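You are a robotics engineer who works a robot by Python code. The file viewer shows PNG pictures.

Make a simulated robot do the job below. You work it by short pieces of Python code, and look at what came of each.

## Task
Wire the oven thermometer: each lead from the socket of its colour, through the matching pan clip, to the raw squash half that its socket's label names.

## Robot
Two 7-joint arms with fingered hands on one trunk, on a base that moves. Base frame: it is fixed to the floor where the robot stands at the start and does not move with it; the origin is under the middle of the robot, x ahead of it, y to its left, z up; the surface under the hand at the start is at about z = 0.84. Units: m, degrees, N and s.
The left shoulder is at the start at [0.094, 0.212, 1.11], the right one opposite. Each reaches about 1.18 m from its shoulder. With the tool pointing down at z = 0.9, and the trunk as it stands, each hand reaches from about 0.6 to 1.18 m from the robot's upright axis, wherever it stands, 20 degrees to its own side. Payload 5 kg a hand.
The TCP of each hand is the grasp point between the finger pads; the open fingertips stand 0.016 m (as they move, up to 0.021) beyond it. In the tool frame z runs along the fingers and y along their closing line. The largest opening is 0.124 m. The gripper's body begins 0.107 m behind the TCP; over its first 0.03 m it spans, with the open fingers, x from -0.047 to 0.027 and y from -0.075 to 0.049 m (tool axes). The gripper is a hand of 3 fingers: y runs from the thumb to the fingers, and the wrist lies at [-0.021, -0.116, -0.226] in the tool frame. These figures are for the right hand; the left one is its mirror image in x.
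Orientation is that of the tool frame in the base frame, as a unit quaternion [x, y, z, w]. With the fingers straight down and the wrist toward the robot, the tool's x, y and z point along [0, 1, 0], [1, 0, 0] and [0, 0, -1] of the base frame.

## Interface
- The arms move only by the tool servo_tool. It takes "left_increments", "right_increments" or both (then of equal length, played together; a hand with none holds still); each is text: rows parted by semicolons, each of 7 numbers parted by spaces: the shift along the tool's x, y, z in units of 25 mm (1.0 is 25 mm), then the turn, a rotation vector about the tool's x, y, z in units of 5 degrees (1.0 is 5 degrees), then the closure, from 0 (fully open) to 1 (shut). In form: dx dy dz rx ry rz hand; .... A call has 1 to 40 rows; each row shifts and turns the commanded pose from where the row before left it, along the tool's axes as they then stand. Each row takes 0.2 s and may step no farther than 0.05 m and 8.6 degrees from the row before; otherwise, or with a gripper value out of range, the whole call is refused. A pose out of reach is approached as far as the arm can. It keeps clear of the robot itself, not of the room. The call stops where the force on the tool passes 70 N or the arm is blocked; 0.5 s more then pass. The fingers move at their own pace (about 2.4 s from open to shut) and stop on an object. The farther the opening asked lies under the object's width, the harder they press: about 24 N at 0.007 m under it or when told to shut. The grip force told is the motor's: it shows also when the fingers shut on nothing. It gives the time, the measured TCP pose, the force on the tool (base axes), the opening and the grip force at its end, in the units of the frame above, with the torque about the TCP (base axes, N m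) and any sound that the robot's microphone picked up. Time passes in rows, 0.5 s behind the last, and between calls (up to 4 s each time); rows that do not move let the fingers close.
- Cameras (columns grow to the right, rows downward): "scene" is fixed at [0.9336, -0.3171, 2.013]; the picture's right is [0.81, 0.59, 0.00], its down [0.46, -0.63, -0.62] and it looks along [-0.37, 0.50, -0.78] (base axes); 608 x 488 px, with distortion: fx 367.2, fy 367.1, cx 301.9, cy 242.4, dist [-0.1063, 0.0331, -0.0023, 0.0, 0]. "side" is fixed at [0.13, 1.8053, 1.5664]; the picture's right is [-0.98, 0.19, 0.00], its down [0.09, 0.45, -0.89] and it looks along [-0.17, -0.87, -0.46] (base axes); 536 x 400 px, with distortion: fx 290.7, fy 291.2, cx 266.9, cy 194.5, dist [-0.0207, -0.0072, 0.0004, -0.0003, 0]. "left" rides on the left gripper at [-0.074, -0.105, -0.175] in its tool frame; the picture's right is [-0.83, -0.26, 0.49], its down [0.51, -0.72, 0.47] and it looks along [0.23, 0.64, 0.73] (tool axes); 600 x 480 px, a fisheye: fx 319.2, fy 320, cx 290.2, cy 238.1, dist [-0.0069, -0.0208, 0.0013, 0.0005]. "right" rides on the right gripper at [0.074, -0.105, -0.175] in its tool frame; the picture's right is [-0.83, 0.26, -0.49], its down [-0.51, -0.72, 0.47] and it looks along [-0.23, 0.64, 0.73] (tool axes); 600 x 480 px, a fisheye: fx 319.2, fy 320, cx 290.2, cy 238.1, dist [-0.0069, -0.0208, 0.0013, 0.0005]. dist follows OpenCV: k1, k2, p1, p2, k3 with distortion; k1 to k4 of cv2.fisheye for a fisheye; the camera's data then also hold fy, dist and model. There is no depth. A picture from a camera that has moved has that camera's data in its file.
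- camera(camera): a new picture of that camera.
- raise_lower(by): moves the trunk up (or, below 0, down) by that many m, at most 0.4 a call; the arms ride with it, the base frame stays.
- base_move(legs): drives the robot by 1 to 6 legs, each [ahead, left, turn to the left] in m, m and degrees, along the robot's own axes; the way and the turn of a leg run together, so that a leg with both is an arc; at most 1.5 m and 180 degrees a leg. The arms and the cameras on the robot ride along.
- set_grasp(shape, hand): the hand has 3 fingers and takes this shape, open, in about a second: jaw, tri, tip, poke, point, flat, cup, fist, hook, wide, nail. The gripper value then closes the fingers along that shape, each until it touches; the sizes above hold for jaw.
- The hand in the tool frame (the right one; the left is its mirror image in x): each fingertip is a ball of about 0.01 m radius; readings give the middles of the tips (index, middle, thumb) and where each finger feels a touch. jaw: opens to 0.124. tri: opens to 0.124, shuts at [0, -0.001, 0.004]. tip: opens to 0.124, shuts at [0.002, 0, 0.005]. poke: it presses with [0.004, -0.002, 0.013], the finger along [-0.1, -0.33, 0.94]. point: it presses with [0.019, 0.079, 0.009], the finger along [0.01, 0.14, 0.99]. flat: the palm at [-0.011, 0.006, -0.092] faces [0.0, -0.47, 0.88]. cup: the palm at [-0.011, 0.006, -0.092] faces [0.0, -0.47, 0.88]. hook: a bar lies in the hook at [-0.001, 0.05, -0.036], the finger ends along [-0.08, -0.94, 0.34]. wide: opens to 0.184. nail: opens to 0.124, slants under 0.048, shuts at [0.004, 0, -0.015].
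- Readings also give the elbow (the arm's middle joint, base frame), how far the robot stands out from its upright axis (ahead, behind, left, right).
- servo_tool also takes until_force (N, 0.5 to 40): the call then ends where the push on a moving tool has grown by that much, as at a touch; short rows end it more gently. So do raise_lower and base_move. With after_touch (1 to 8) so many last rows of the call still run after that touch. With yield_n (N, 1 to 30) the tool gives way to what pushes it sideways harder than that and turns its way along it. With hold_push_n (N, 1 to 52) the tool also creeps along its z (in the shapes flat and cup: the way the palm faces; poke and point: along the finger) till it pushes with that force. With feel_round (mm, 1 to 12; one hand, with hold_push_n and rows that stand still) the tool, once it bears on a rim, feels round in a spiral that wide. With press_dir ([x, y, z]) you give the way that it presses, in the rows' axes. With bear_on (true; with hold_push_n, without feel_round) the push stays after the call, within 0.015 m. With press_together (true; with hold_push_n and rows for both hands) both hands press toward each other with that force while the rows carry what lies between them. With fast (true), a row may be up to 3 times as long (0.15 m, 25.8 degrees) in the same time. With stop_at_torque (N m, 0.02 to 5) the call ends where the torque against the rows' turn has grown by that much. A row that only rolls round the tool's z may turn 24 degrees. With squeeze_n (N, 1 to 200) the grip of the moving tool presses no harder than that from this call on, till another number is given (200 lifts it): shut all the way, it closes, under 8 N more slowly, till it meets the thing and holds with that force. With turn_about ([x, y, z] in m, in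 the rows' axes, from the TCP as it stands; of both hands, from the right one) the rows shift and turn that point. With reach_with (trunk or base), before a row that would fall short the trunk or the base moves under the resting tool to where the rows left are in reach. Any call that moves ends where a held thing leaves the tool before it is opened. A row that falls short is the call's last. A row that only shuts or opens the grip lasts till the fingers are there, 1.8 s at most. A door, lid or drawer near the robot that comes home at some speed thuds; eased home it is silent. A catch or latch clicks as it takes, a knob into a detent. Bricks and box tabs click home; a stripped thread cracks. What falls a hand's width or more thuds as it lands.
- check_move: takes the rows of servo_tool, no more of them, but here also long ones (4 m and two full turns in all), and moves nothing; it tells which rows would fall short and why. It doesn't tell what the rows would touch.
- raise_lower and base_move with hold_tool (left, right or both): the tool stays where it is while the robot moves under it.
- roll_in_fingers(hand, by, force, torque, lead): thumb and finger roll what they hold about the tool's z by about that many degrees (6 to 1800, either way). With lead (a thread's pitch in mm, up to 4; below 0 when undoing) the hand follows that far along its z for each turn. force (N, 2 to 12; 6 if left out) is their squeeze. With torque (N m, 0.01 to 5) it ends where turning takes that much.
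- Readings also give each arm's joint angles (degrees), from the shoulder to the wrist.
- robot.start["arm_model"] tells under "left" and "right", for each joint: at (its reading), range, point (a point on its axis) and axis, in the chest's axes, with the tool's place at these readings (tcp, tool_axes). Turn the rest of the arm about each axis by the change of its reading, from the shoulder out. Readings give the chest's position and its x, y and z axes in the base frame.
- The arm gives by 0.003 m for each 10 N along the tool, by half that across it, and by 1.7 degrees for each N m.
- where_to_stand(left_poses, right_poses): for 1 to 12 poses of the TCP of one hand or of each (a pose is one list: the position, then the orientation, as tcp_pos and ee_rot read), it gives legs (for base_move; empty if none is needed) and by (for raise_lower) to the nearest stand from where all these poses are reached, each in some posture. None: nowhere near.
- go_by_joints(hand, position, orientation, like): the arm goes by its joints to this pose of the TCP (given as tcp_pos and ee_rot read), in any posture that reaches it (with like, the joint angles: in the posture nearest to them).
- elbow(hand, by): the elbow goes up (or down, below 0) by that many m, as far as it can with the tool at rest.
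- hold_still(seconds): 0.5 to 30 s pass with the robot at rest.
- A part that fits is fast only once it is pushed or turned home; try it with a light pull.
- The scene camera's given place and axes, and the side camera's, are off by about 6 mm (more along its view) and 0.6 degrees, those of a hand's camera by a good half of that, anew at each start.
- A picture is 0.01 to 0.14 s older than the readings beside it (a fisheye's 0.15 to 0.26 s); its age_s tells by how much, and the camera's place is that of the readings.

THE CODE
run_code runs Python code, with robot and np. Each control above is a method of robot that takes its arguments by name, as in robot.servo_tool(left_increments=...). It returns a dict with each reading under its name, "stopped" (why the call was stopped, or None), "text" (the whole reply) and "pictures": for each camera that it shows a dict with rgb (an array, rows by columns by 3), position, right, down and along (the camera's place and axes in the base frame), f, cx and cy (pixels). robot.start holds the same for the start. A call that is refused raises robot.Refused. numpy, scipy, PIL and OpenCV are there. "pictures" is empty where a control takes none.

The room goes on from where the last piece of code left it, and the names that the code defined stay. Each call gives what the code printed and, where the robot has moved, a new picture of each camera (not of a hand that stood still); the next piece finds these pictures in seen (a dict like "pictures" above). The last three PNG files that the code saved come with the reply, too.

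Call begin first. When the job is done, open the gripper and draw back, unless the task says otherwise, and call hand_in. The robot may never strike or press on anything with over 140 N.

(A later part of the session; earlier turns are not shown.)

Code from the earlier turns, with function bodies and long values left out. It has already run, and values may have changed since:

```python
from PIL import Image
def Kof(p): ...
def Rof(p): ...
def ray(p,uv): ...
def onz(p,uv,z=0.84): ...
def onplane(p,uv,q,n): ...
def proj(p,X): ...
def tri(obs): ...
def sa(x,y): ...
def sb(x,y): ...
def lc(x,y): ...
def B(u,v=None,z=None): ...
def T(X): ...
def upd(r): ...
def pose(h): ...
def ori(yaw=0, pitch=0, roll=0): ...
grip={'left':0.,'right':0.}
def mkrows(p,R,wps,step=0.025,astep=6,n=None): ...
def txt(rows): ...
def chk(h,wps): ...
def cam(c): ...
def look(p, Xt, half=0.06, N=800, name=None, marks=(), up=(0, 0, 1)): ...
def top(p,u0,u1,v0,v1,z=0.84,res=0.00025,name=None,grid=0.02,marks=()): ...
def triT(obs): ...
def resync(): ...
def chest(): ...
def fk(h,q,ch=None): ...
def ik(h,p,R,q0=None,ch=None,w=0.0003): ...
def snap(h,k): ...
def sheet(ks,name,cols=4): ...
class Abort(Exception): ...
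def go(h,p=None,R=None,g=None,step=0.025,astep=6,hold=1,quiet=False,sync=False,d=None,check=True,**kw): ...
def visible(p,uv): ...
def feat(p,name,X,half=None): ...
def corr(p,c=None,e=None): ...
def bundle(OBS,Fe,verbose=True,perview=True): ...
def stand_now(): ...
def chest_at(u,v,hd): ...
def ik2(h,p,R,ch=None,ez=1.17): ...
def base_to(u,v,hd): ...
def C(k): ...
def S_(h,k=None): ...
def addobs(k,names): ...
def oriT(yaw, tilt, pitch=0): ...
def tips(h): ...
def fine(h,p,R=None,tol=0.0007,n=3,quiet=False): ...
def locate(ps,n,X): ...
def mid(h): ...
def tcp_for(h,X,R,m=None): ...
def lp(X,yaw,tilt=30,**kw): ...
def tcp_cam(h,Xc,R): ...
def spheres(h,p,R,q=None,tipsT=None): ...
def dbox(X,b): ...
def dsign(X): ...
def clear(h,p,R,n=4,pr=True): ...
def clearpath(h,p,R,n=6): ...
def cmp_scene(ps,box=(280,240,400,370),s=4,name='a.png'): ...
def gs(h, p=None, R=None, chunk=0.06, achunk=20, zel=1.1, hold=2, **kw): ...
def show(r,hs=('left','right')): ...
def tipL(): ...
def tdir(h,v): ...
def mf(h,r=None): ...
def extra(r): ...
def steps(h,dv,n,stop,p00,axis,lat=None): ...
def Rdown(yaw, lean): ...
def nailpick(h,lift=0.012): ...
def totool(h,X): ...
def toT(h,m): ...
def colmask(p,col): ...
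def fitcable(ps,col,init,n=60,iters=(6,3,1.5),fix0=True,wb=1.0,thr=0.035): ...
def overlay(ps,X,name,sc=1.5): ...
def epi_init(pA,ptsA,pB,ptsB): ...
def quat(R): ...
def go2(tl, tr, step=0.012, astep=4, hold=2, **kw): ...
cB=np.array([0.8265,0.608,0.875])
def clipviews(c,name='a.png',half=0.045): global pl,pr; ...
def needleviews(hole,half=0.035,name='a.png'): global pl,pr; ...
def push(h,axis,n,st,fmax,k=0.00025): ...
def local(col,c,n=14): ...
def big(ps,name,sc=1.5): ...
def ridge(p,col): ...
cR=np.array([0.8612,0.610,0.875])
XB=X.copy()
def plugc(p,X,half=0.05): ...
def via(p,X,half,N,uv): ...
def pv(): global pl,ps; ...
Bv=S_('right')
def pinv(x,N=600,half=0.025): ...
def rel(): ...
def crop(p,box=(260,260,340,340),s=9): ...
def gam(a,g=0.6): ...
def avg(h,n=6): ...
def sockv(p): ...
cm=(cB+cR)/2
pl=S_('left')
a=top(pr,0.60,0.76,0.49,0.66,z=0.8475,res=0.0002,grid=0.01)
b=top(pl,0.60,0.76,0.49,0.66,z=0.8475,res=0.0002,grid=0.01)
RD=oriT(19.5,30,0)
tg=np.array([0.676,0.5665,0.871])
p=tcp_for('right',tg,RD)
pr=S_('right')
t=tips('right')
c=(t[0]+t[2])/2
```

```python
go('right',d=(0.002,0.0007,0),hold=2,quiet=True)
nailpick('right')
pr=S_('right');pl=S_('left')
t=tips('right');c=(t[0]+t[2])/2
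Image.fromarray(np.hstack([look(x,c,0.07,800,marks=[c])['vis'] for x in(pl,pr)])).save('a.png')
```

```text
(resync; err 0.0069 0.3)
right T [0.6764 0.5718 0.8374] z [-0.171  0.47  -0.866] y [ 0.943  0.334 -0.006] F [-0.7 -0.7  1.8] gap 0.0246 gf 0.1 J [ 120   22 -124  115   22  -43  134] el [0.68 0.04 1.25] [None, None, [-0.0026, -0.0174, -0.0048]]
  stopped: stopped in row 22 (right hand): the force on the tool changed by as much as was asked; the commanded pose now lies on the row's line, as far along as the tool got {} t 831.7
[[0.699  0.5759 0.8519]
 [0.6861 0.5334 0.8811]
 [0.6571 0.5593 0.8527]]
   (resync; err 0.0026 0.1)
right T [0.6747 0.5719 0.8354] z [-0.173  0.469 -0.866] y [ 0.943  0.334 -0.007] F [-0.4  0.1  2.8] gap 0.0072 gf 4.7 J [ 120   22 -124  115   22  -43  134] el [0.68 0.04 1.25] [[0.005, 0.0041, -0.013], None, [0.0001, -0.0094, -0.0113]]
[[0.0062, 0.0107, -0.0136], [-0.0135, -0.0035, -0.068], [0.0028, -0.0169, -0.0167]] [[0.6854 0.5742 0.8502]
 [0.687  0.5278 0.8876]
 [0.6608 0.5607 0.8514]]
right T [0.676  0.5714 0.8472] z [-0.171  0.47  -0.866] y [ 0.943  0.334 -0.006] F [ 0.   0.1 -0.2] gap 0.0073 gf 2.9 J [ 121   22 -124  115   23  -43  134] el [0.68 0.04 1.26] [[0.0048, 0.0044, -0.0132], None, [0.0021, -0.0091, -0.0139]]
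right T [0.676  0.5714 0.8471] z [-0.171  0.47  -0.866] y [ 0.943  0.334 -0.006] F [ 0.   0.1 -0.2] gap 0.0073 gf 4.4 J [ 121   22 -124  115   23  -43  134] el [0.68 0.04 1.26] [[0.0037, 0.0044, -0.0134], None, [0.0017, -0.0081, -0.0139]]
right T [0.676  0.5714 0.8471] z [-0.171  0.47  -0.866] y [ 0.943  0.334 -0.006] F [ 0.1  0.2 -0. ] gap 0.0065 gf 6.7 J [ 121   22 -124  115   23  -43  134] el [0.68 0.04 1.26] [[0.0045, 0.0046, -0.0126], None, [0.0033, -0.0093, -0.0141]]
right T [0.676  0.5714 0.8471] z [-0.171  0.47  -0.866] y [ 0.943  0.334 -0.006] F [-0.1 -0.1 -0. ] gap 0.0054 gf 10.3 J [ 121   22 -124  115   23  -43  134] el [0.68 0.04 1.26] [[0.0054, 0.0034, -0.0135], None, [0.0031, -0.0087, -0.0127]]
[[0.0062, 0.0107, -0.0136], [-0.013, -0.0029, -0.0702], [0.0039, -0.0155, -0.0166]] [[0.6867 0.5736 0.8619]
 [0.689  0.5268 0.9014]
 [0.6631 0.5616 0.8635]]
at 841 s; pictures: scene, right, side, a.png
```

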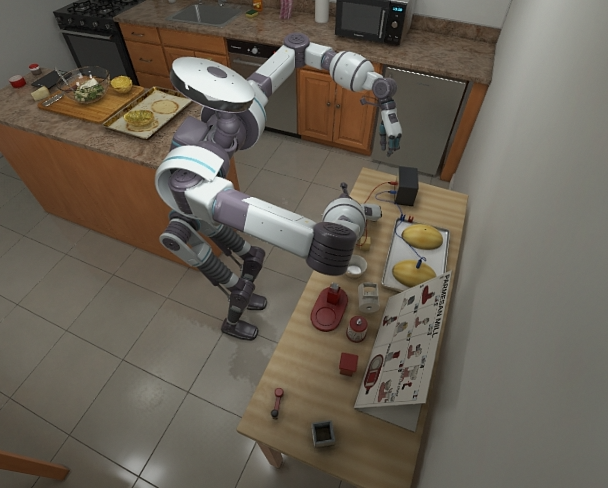

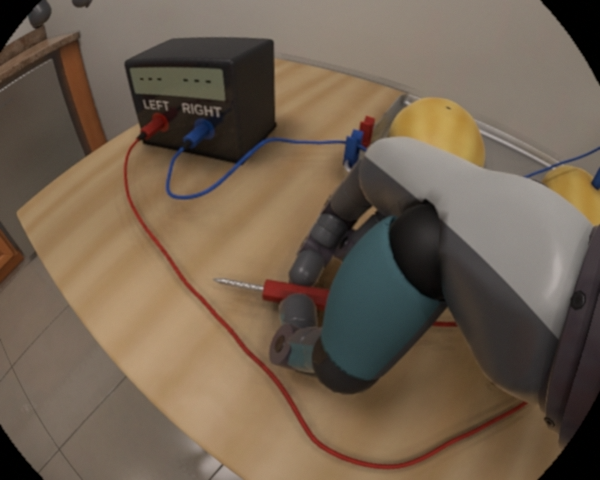

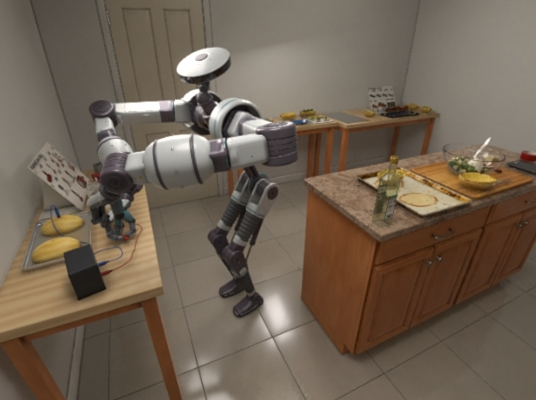

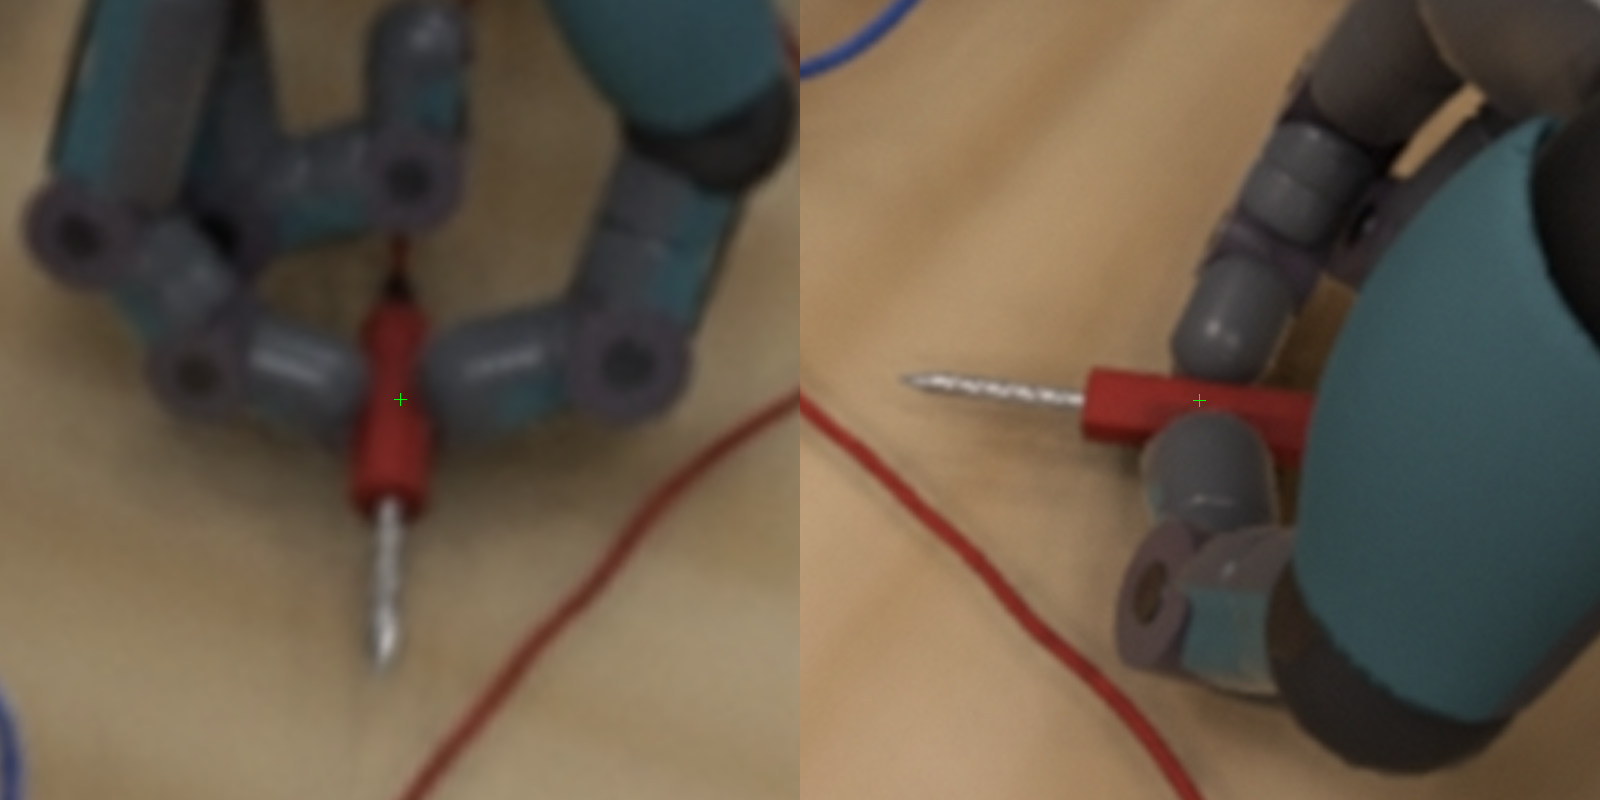

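```python
go('right',d=(0,-0.005,0.04),step=0.008,quiet=True)
gs('right',(0.68,0.50,1.02),RD,step=0.012,zel=1.15)
Rh=oriT(60,5,0);clear('right',np.array((0.70,0.30,1.08)),Rh)
gs('right',(0.70,0.30,1.08),Rh,step=0.012,zel=1.15)
go('left',(0.70,0.66,1.08),oriT(-10,-20),step=0.015,hold=4)
pl=S_('left');pr=S_('right');ps=cam('scene');psd=cam('side')
big([pl,pr],'a.png')
```

```text
right T [0.6803 0.4991 1.0195] z [-0.165  0.471 -0.866] y [0.942 0.334 0.002] F [-0.3 -0.2  0.3] gap 0.0047 gf 10.8 J [ 144   32 -125  127   42  -38  126] el [ 0.62 -0.05  1.42] [[0.0057, 0.0045, -0.013], None, [0.0032, -0.0086, -0.0136]]
right [0.7  0.3  1.08] J [ 147   57 -117  126   95  -43   19] ik 0.000 [('housing', 0.159, 'hand1'), ('bowl', 0.174, 'hand0'), ('post', 0.18, 'hand1'), ('cheese', 0.195, 'hand0')]
right T [0.7019 0.3018 1.0812] z [-0.073  0.038 -0.997] y [ 0.497  0.868 -0.004] F [ 0.1 -0.2 -0.3] gap 0.0044 gf 10.5 J [ 148   56 -119  126   96  -42   19] el [ 0.53 -0.23  1.38] [[0.0044, 0.0044, -0.0123], None, [0.0041, -0.008, -0.0115]]
left T [0.6995 0.6586 1.0817] z [-0.057 -0.341 -0.938] y [ 0.984 -0.175  0.004] F [ 0.  -0.2  0. ] gap 0.0211 gf 0.0 J [-24 111  47 118 102 -38  28] el [0.21 0.98 1.36]
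at 857 s; pictures: scene, right, left, side, a.png
```

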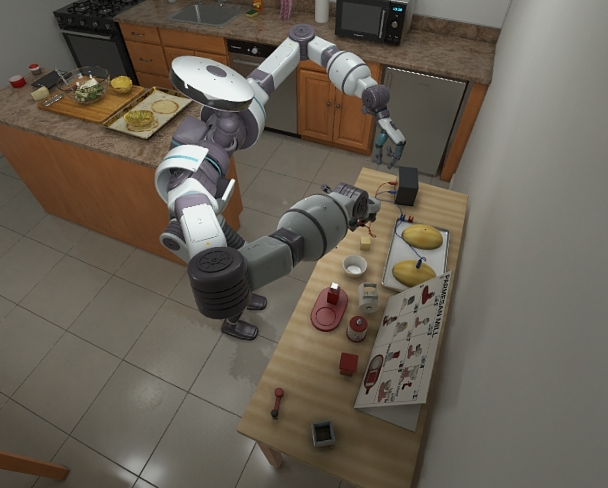

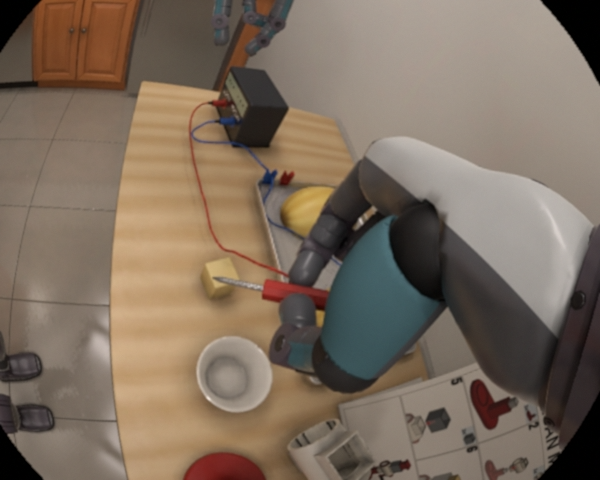

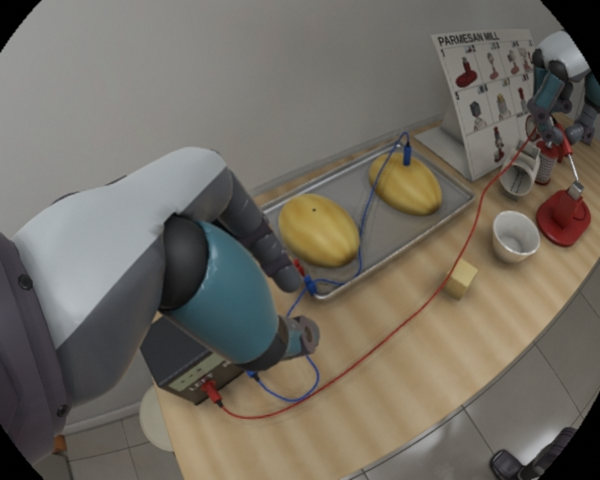

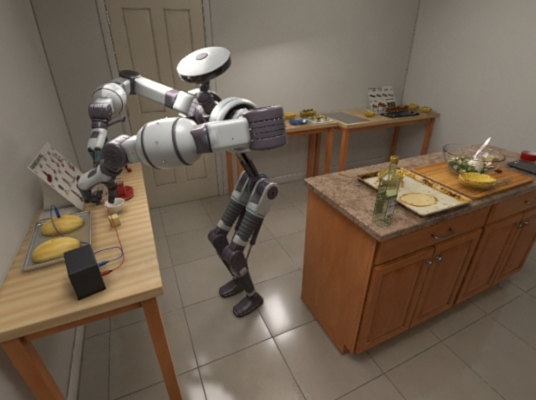

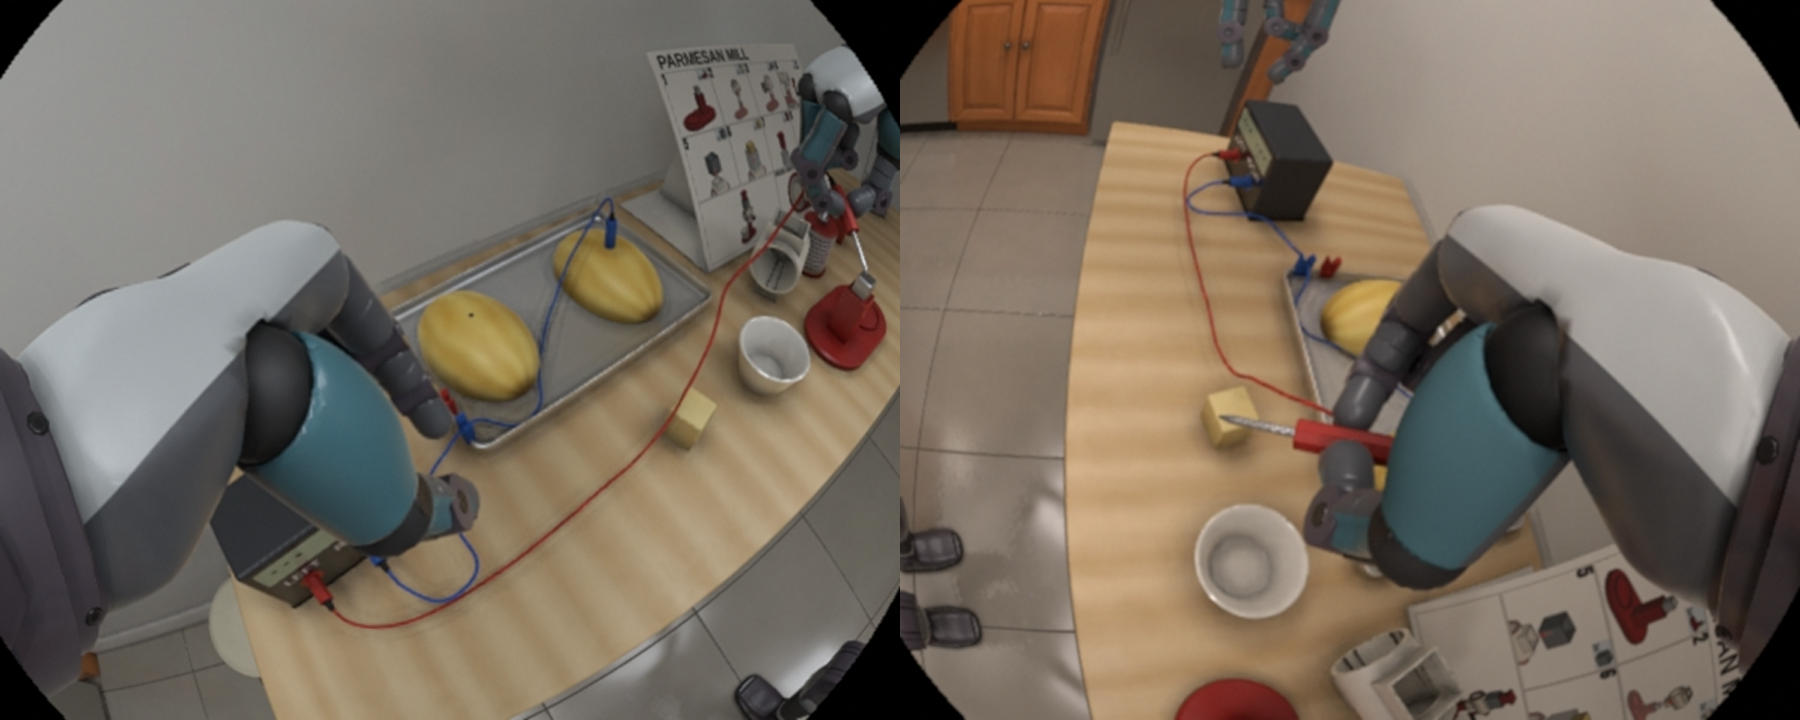

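```python
ptsL=np.array([(331,607),(345,620),(380,627),(430,612),(480,585),(540,540),(600,492),(645,450),(675,410),(700,365),(718,325),(725,290),(750,255),(780,225),(798,203)])/1.5
ptsR=(np.array([(1215,155),(1195,160),(1186,180),(1187,210),(1195,260),(1208,310),(1220,350),(1235,372),(1270,385),(1300,400),(1330,412)])-[900,0])/1.5
init=epi_init(pr,ptsR,pl,ptsL);print(np.round(init,3))
```

```text
[[0.722 0.792 0.875]
 [0.709 0.786 0.873]
 [0.697 0.773 0.876]
 [0.69  0.762 0.873]
 [0.684 0.738 0.877]
 [0.68  0.714 0.881]
 [0.682 0.706 0.874]
 [0.684 0.697 0.867]
 [0.686 0.687 0.861]
 [0.685 0.664 0.868]
 [0.688 0.654 0.863]
 [0.691 0.644 0.859]
 [0.693 0.634 0.854]
 [0.695 0.624 0.851]
 [0.697 0.609 0.852]
 [0.698 0.594 0.854]
 [0.7   0.579 0.857]
 [0.702 0.569 0.855]
 [0.703 0.554 0.859]
 [0.704 0.539 0.863]
 [0.706 0.529 0.863]
 [0.707 0.514 0.869]
 [0.708 0.504 0.869]
 [0.71  0.493 0.871]
 [0.711 0.482 0.872]
 [0.714 0.472 0.875]
 [0.716 0.462 0.878]
 [0.718 0.449 0.887]
 [0.721 0.438 0.898]
 [0.724 0.428 0.911]
 [0.726 0.419 0.923]
 [0.729 0.41  0.935]
 [0.732 0.403 0.942]
 [0.735 0.396 0.949]
 [0.738 0.389 0.956]
 [0.741 0.383 0.963]
 [0.745 0.378 0.965]
 [0.748 0.373 0.972]
 [0.752 0.369 0.975]
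 [0.755 0.363 0.982]]
at 857 s; pictures: none, as the robot has not moved
```

```python
Xm=np.array([0.69,0.695,0.87])
Image.fromarray(gam(np.hstack([look(x,Xm,0.06,600)['vis'] for x in(avg('left',3),avg('right',3),psd)]),0.8)).save('a.png')
XR,sr=fitcable([pl,pr,psd],'r',np.vstack([init,[[0.76,0.33,1.02],[0.755,0.29,1.07]]]),n=60)
XB2,sb=fitcable([pl,pr,psd,ps],'b',XB,n=len(XB))
for a,b in zip(sr[::2],XR[::2]): print('%.3f'%a,b.round(4))
print(XB2[:30:2].round(4))
overlay([pl,pr],np.vstack([XR,XB2]),'b.png')
```

```text
0.000 [0.7214 0.7928 0.8746]
0.023 [0.7015 0.7809 0.8748]
0.047 [0.6891 0.7613 0.8726]
0.070 [0.6842 0.7393 0.8668]
0.094 [0.6843 0.7173 0.8587]
0.117 [0.6868 0.6954 0.8508]
0.141 [0.6899 0.6728 0.8454]
0.164 [0.6927 0.6496 0.8438]
0.188 [0.6954 0.6264 0.8454]
0.211 [0.6983 0.6033 0.8483]
0.235 [0.7015 0.5802 0.851 ]
0.258 [0.7051 0.5571 0.8527]
0.281 [0.7087 0.5339 0.8534]
0.305 [0.7113 0.5107 0.8546]
0.328 [0.7138 0.4878 0.859 ]
0.352 [0.7166 0.4668 0.8688]
0.375 [0.7195 0.4489 0.8835]
0.399 [0.7232 0.4341 0.9014]
0.422 [0.7277 0.42   0.9195]
0.446 [0.7332 0.4048 0.9365]
0.469 [0.7408 0.3891 0.9522]
0.493 [0.75   0.3736 0.9672]
0.516 [0.7575 0.3576 0.9825]
0.539 [0.7568 0.3419 0.9994]
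0.563 [0.7473 0.344  1.018 ]
0.586 [0.7399 0.3634 1.0287]
0.610 [0.7327 0.3832 1.0391]
0.633 [0.7255 0.4019 1.0512]
0.657 [0.7181 0.4196 1.0647]
0.680 [0.7106 0.4361 1.0795]
[[0.7265 0.7312 0.8754]
 [0.7084 0.7246 0.8712]
 [0.6929 0.713  0.8681]
 [0.6859 0.6949 0.8682]
 [0.6901 0.6762 0.8721]
 [0.7029 0.6632 0.8787]
 [0.7217 0.6613 0.8832]
 [0.7412 0.6646 0.8844]
 [0.761  0.666  0.8846]
 [0.779  0.6586 0.8852]
 [0.792  0.6438 0.8858]
 [0.8024 0.627  0.886 ]
 [0.8121 0.6097 0.8846]
 [0.8195 0.5928 0.8781]
 [0.8198 0.5783 0.8649]]
at 857 s; pictures: a.png, b.png
```

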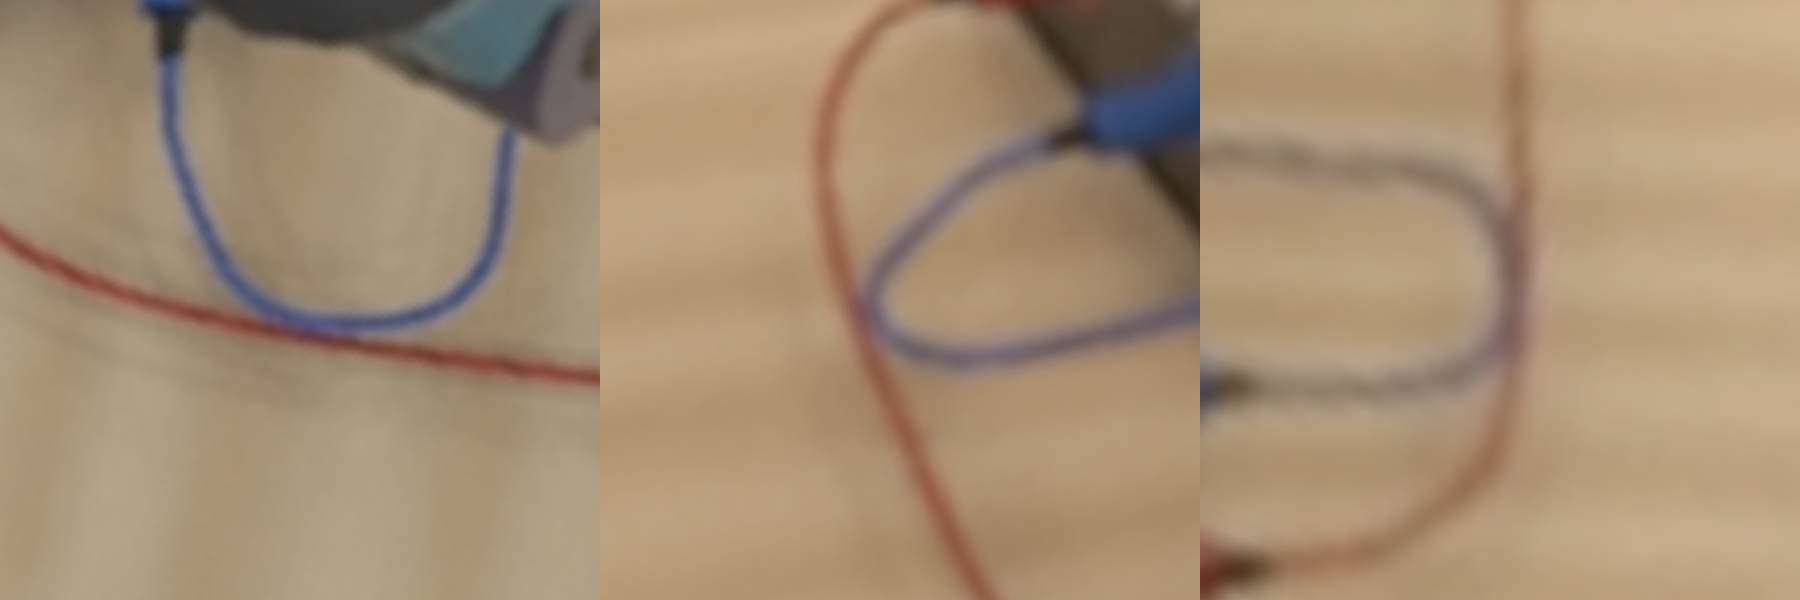

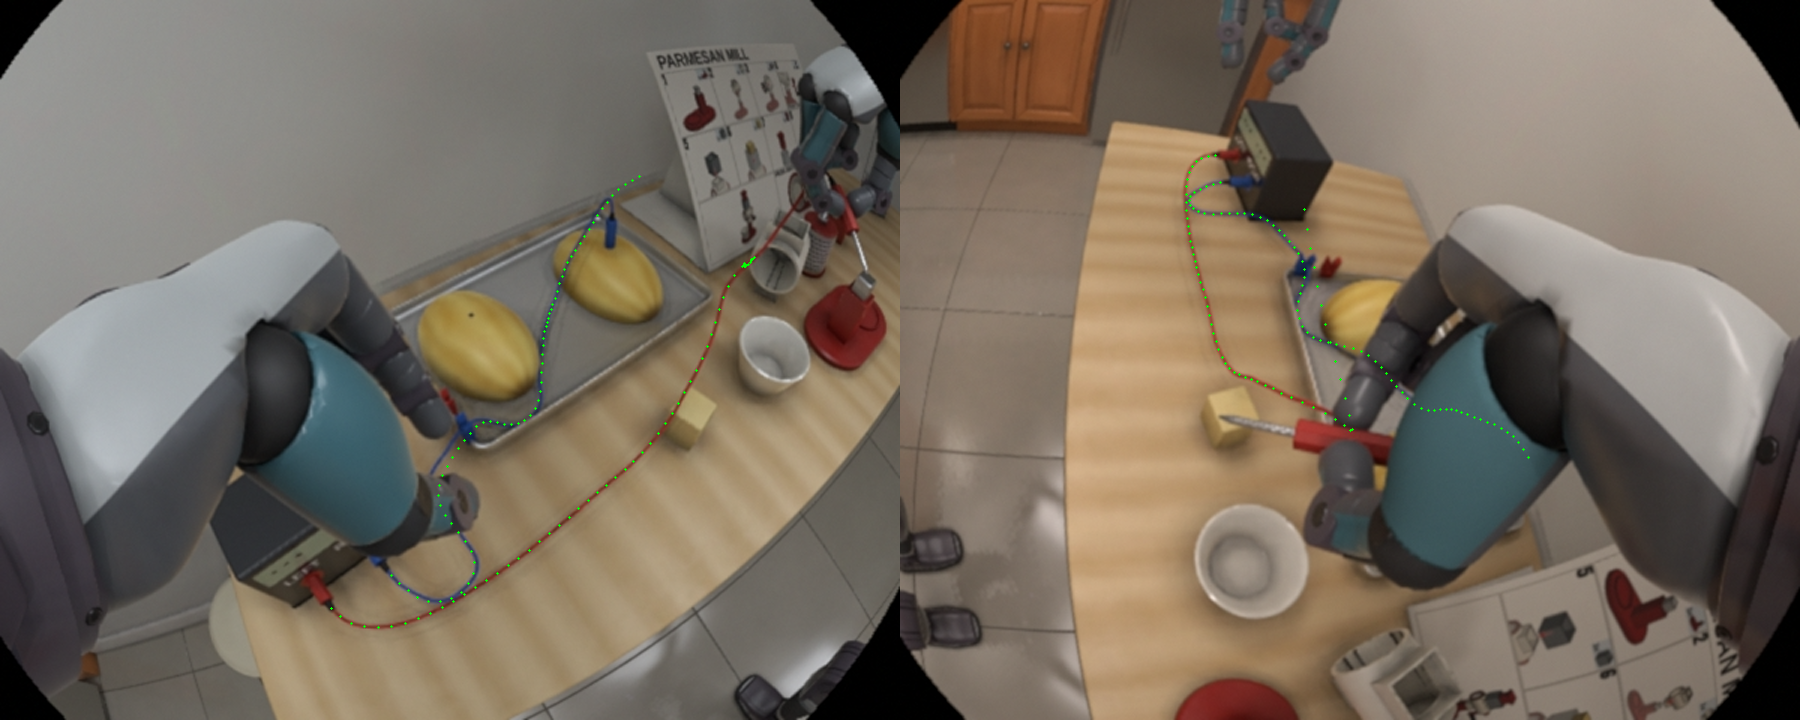

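```python
for p,R in [((0.56,0.30,1.08),oriT(85,5,0)),((0.52,0.30,1.08),oriT(95,10,0)),((0.55,0.28,1.10),oriT(90,0,0))]:
    clear('right',np.array(p),R);chk('right',[(p,R)])
```

```text
right [0.56 0.3  1.08] J [ 146   60 -115  138  108  -44   -3] ik 0.000 [('bowl', 0.2, 'hand0'), ('post', 0.201, 'hand1'), ('table', 0.225, 'hand0'), ('cheese', 0.232, 'hand0')]
every row is in reach
right fingertips at the last pose, as now bent (base frame): [[0.468, 0.433, 1.093], [0.494, 0.423, 1.149], [0.474, 0.407, 1.095]]
right [0.52 0.3  1.08] J [ 141   60 -110  138  118  -48  -14] ik 0.000 [('post', 0.22, 'hand1'), ('bowl', 0.222, 'hand1'), ('table', 0.229, 'hand1'), ('millbase', 0.25, 'hand1')]
every row is in reach
right fingertips at the last pose, as now bent (base frame): [[0.429, 0.423, 1.094], [0.46, 0.419, 1.146], [0.439, 0.398, 1.095]]
right [0.55 0.28 1.1 ] J [ 149   64 -113  141  109  -47   -9] ik 0.000 [('post', 0.207, 'hand1'), ('bowl', 0.223, 'hand0'), ('table', 0.245, 'hand0'), ('millbase', 0.249, 'hand1')]
every row is in reach
right fingertips at the last pose, as now bent (base frame): [[0.461, 0.411, 1.113], [0.483, 0.401, 1.17], [0.469, 0.385, 1.115]]
at 857 s; pictures: scene, side
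```

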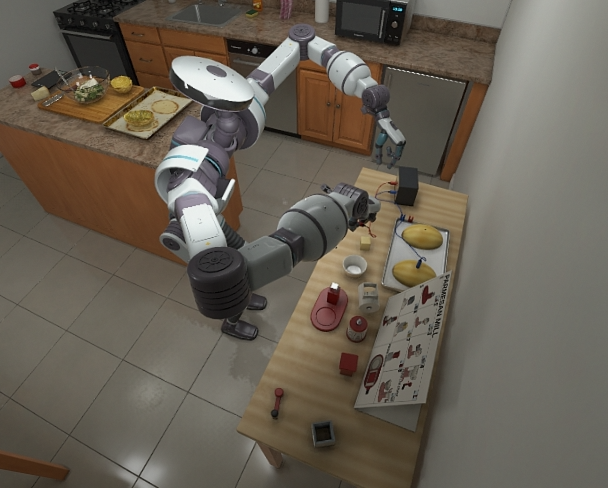

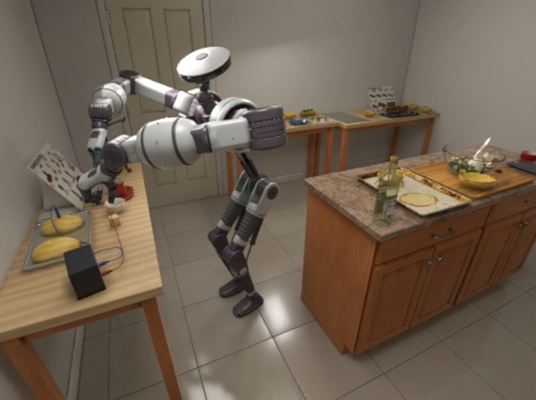

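```python
gs('right',(0.60,0.31,1.08),oriT(80,8,0),step=0.012,zel=1.15)
gs('right',(0.51,0.32,1.08),oriT(92,12,0),step=0.012,zel=1.15)
pl=S_('left');pr=S_('right');psd=cam('side')
Xm=np.array([0.67,0.68,0.87])
Image.fromarray(gam(np.hstack([look(x,Xm,0.12,600)['vis'] for x in(pl,pr,psd)]),0.8)).save('a.png')
```

```text
right T [0.5998 0.31   1.0802] z [-0.14   0.021 -0.99 ] y [ 0.174  0.985 -0.004] F [-0.1 -0.4 -0.2] gap 0.004 gf 10.6 J [ 145   59 -114  132  110  -44   -2] el [ 0.52 -0.24  1.37] [[0.0049, 0.0044, -0.0125], None, [0.0037, -0.0092, -0.0122]]
right T [0.5118 0.3205 1.0795] z [-0.209 -0.011 -0.978] y [-0.039  0.999 -0.003] F [-0.1 -0.  -0.4] gap 0.0041 gf 10.5 J [ 142   57 -111  138  117  -45   -8] el [ 0.53 -0.23  1.36] [[0.005, 0.0036, -0.0117], None, [0.0046, -0.0093, -0.0129]]
at 863 s; pictures: scene, right, side, a.png
```

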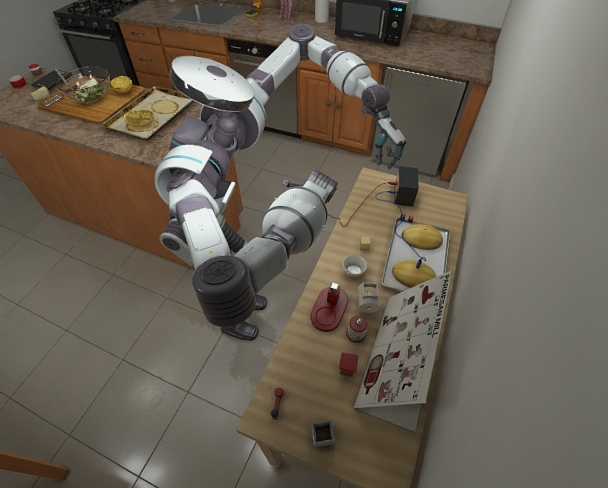

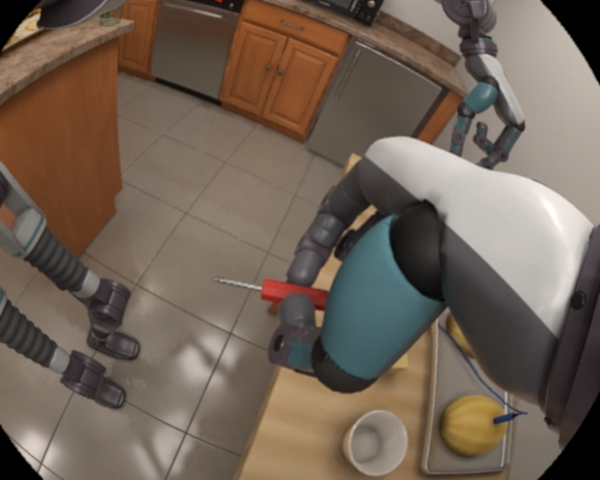

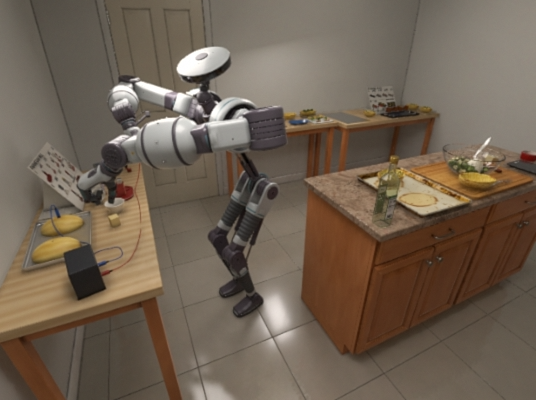

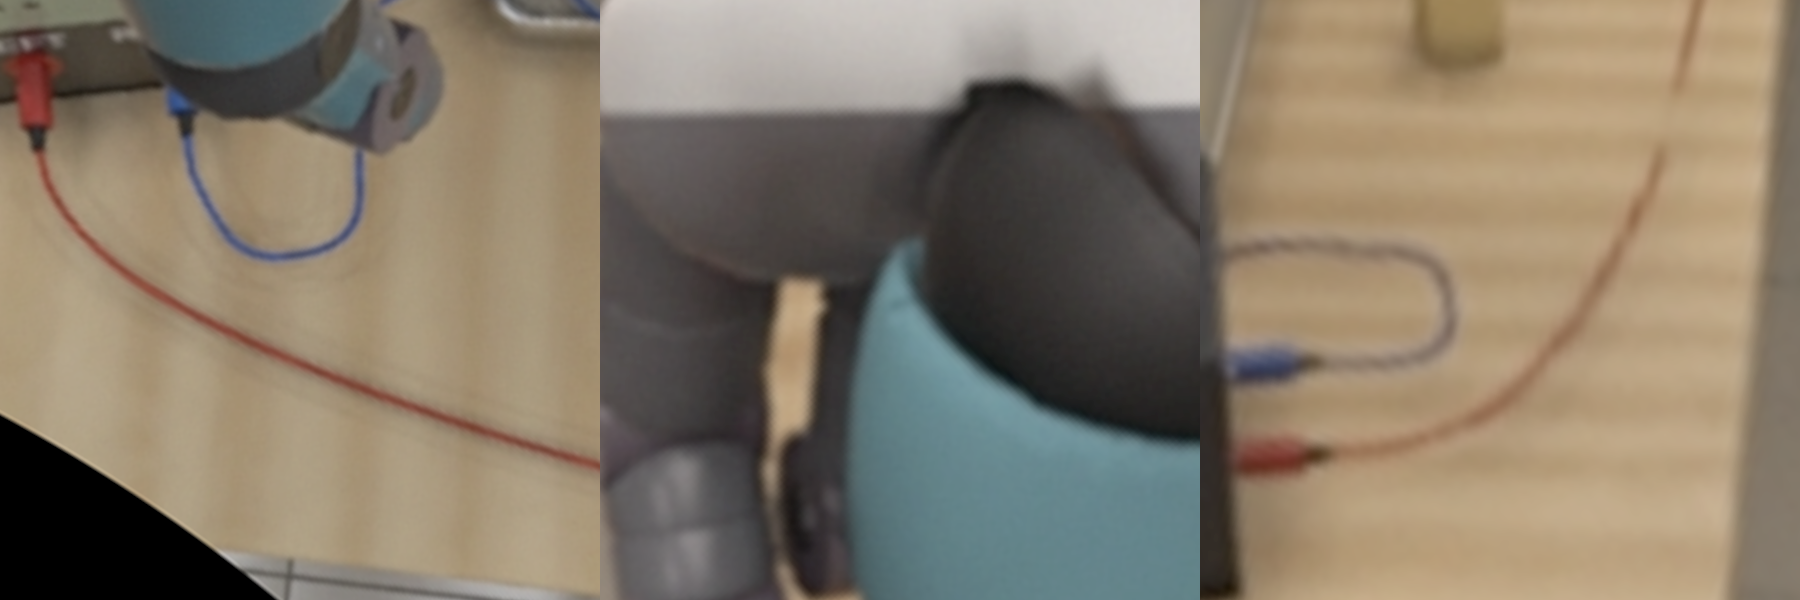

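```python
go('left',(0.74,0.85,1.12),oriT(-40,0),step=0.02,hold=1,quiet=True)
wps=[((0.56,0.42,1.30),oriT(88,15,15)),((0.78,0.40,1.29),oriT(80,10,10))]
for p,R in wps: clear('right',np.array(p),R)
chk('right',wps)
gs('right',*wps[0],step=0.012,zel=1.15)
l1=S_('left');s1=cam('side')
Xm=np.array([0.68,0.69,0.89])
Image.fromarray(gam(np.hstack([look(x,Xm,0.14,700)['vis'] for x in(l1,s1)]),0.8)).save('a.png')
```

```text
right [0.56 0.42 1.3 ] J [147  50 -94 122 139 -45  -9] ik 0.000 [('other', 0.376, 'hand2'), ('wall', 0.391, 'fore1'), ('bowl', 0.41, 'hand1'), ('cheese', 0.42, 'hand1')]
right [0.78 0.4  1.29] J [143  43 -98  96 135 -56 -20] ik 0.000 [('wall', 0.222, 'wr'), ('sign', 0.324, 'hand4'), ('other', 0.368, 'hand2'), ('housing', 0.373, 'hand1')]
every row is in reach
right fingertips at the last pose, as now bent (base frame): [[0.658, 0.579, 1.308], [0.689, 0.558, 1.357], [0.663, 0.553, 1.304]]
right T [0.5611 0.4211 1.3003] z [-0.247  0.259 -0.934] y [0.028 0.965 0.26 ] F [-0.   0.2 -0.1] gap 0.0042 gf 11.0 J [147  50 -94 122 139 -46 -10] el [ 0.55 -0.18  1.42] [[0.0051, 0.0043, -0.0114], None, [0.0049, -0.009, -0.012]]
at 873 s; pictures: scene, right, left, side, a.png
```

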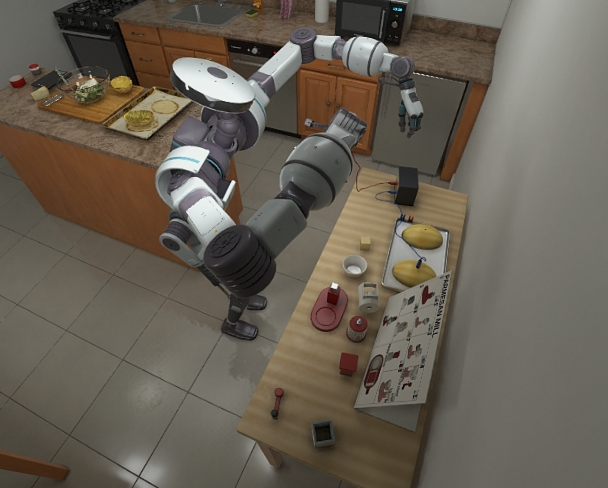

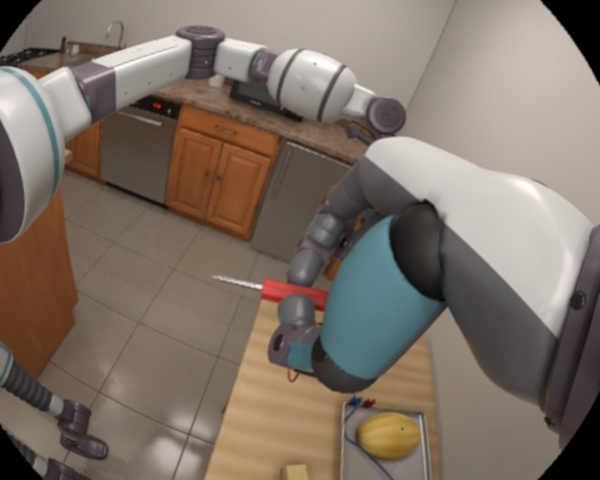

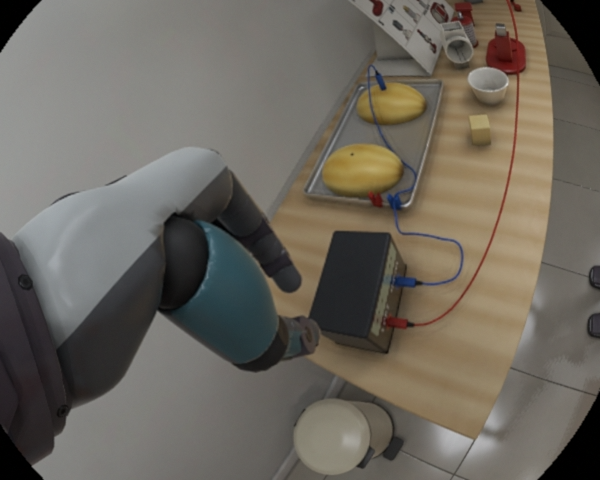

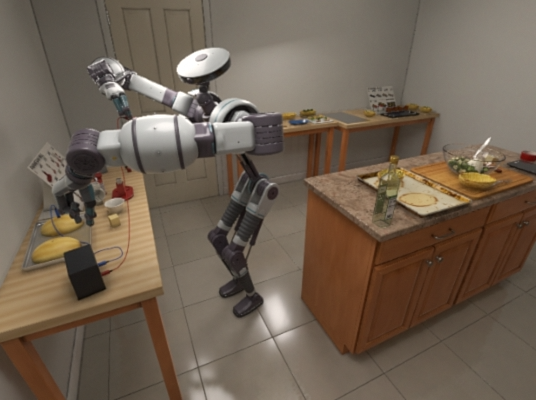

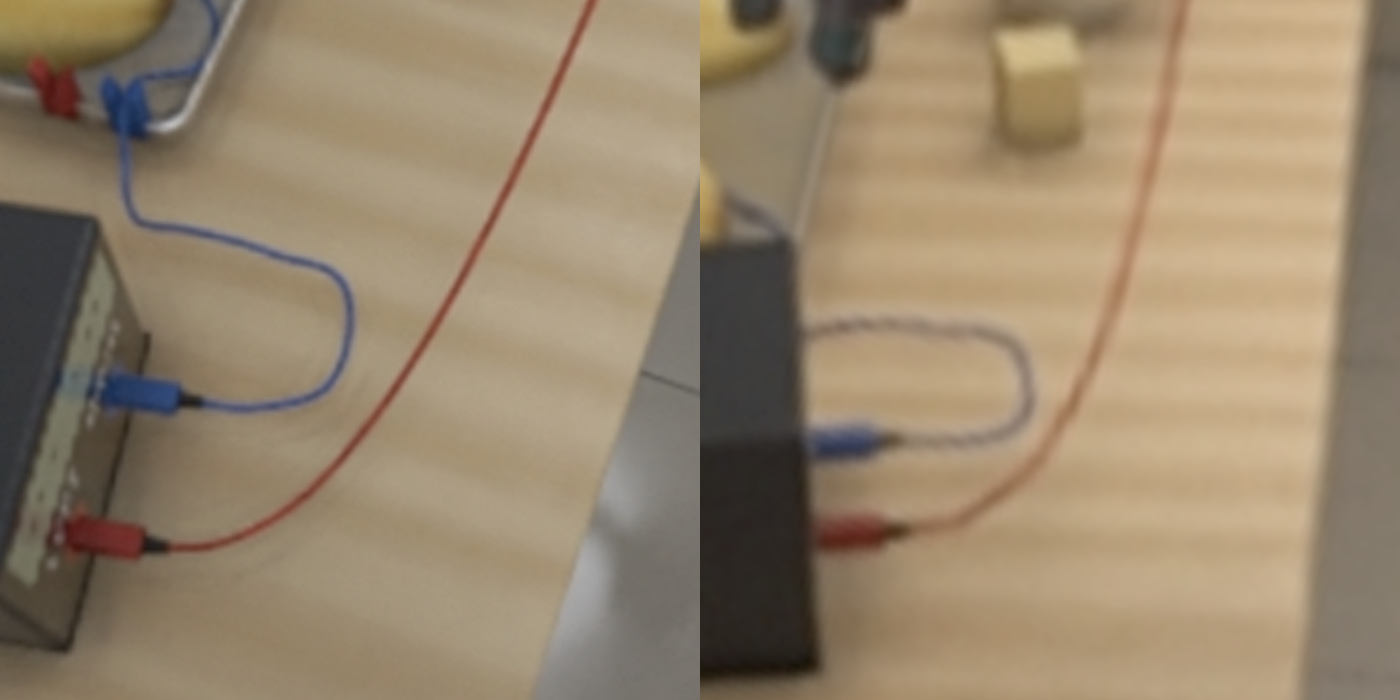

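```python
ps=cam('scene')
ini=np.array([[0.7214,0.7928,0.8746],[0.69,0.775,0.877],[0.655,0.70,0.89],[0.63,0.60,0.93],[0.61,0.53,1.0],[0.60,0.47,1.1]])
XR,sr=fitcable([l1,ps,s1],'r',ini,n=40)
for a,b in zip(sr[::3],XR[::3]): print('%.3f'%a,b.round(4))
overlay([l1,ps],XR,'b.png')
```

```text
0.000 [0.7222 0.7913 0.8747]
0.036 [0.6923 0.7714 0.874 ]
0.073 [0.6712 0.7457 0.8881]
0.109 [0.6582 0.7187 0.9087]
0.146 [0.6492 0.6904 0.9297]
0.182 [0.6432 0.6589 0.9468]
0.218 [0.6393 0.6257 0.9612]
0.255 [0.6362 0.5938 0.9784]
0.291 [0.6338 0.5662 1.0019]
0.328 [0.6322 0.5418 1.0289]
0.364 [0.6249 0.5295 1.0478]
0.401 [0.6138 0.5641 1.0472]
0.437 [0.6059 0.5995 1.0498]
0.473 [0.5988 0.635  1.0538]
at 873 s; pictures: b.png
```

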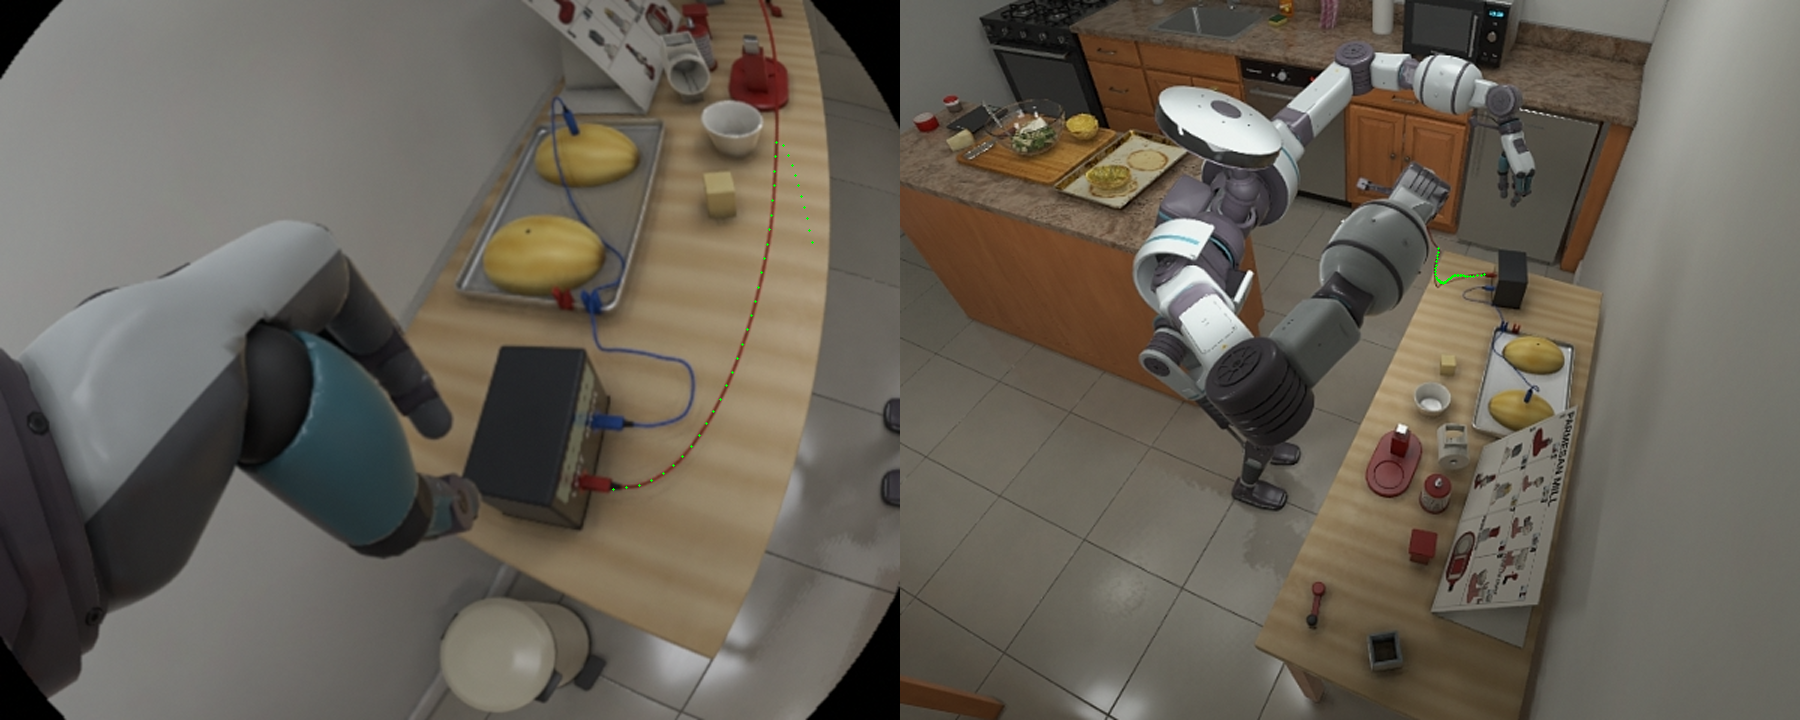

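```python
gs('right',(0.68,0.43,1.33),oriT(84,12,14),step=0.012,zel=1.15)
l1=S_('left');s1=cam('side')
gs('right',(0.81,0.42,1.32),oriT(80,10,12),step=0.012,zel=1.15)
l2=S_('left');s2=cam('side');pr=S_('right')
Xm=np.array([0.71,0.69,0.89])
Image.fromarray(gam(np.vstack([np.hstack([look(x,Xm,0.12,520)['vis'] for x in r_]) for r_ in((l1,s1),(l2,s2))]),0.8)).save('a.png')
```

```text
right T [0.6796 0.4326 1.3298] z [-0.183  0.249 -0.951] y [0.095 0.967 0.235] F [ 0.1  0.4 -0.2] gap 0.0042 gf 10.5 J [146  44 -95 106 138 -52 -15] el [ 0.58 -0.14  1.43] [[0.0058, 0.0037, -0.0125], None, [0.0046, -0.0088, -0.0108]]
right T [0.8108 0.422  1.3196] z [-0.139  0.227 -0.964] y [0.164 0.965 0.204] F [ 0.2  0.3 -0.2] gap 0.0042 gf 10.4 J [143  39 -97  89 137 -58 -23] el [ 0.6  -0.1   1.42] [[0.0058, 0.0044, -0.0107], None, [0.0055, -0.0093, -0.0107]]
at 882 s; pictures: scene, right, side, a.png
```

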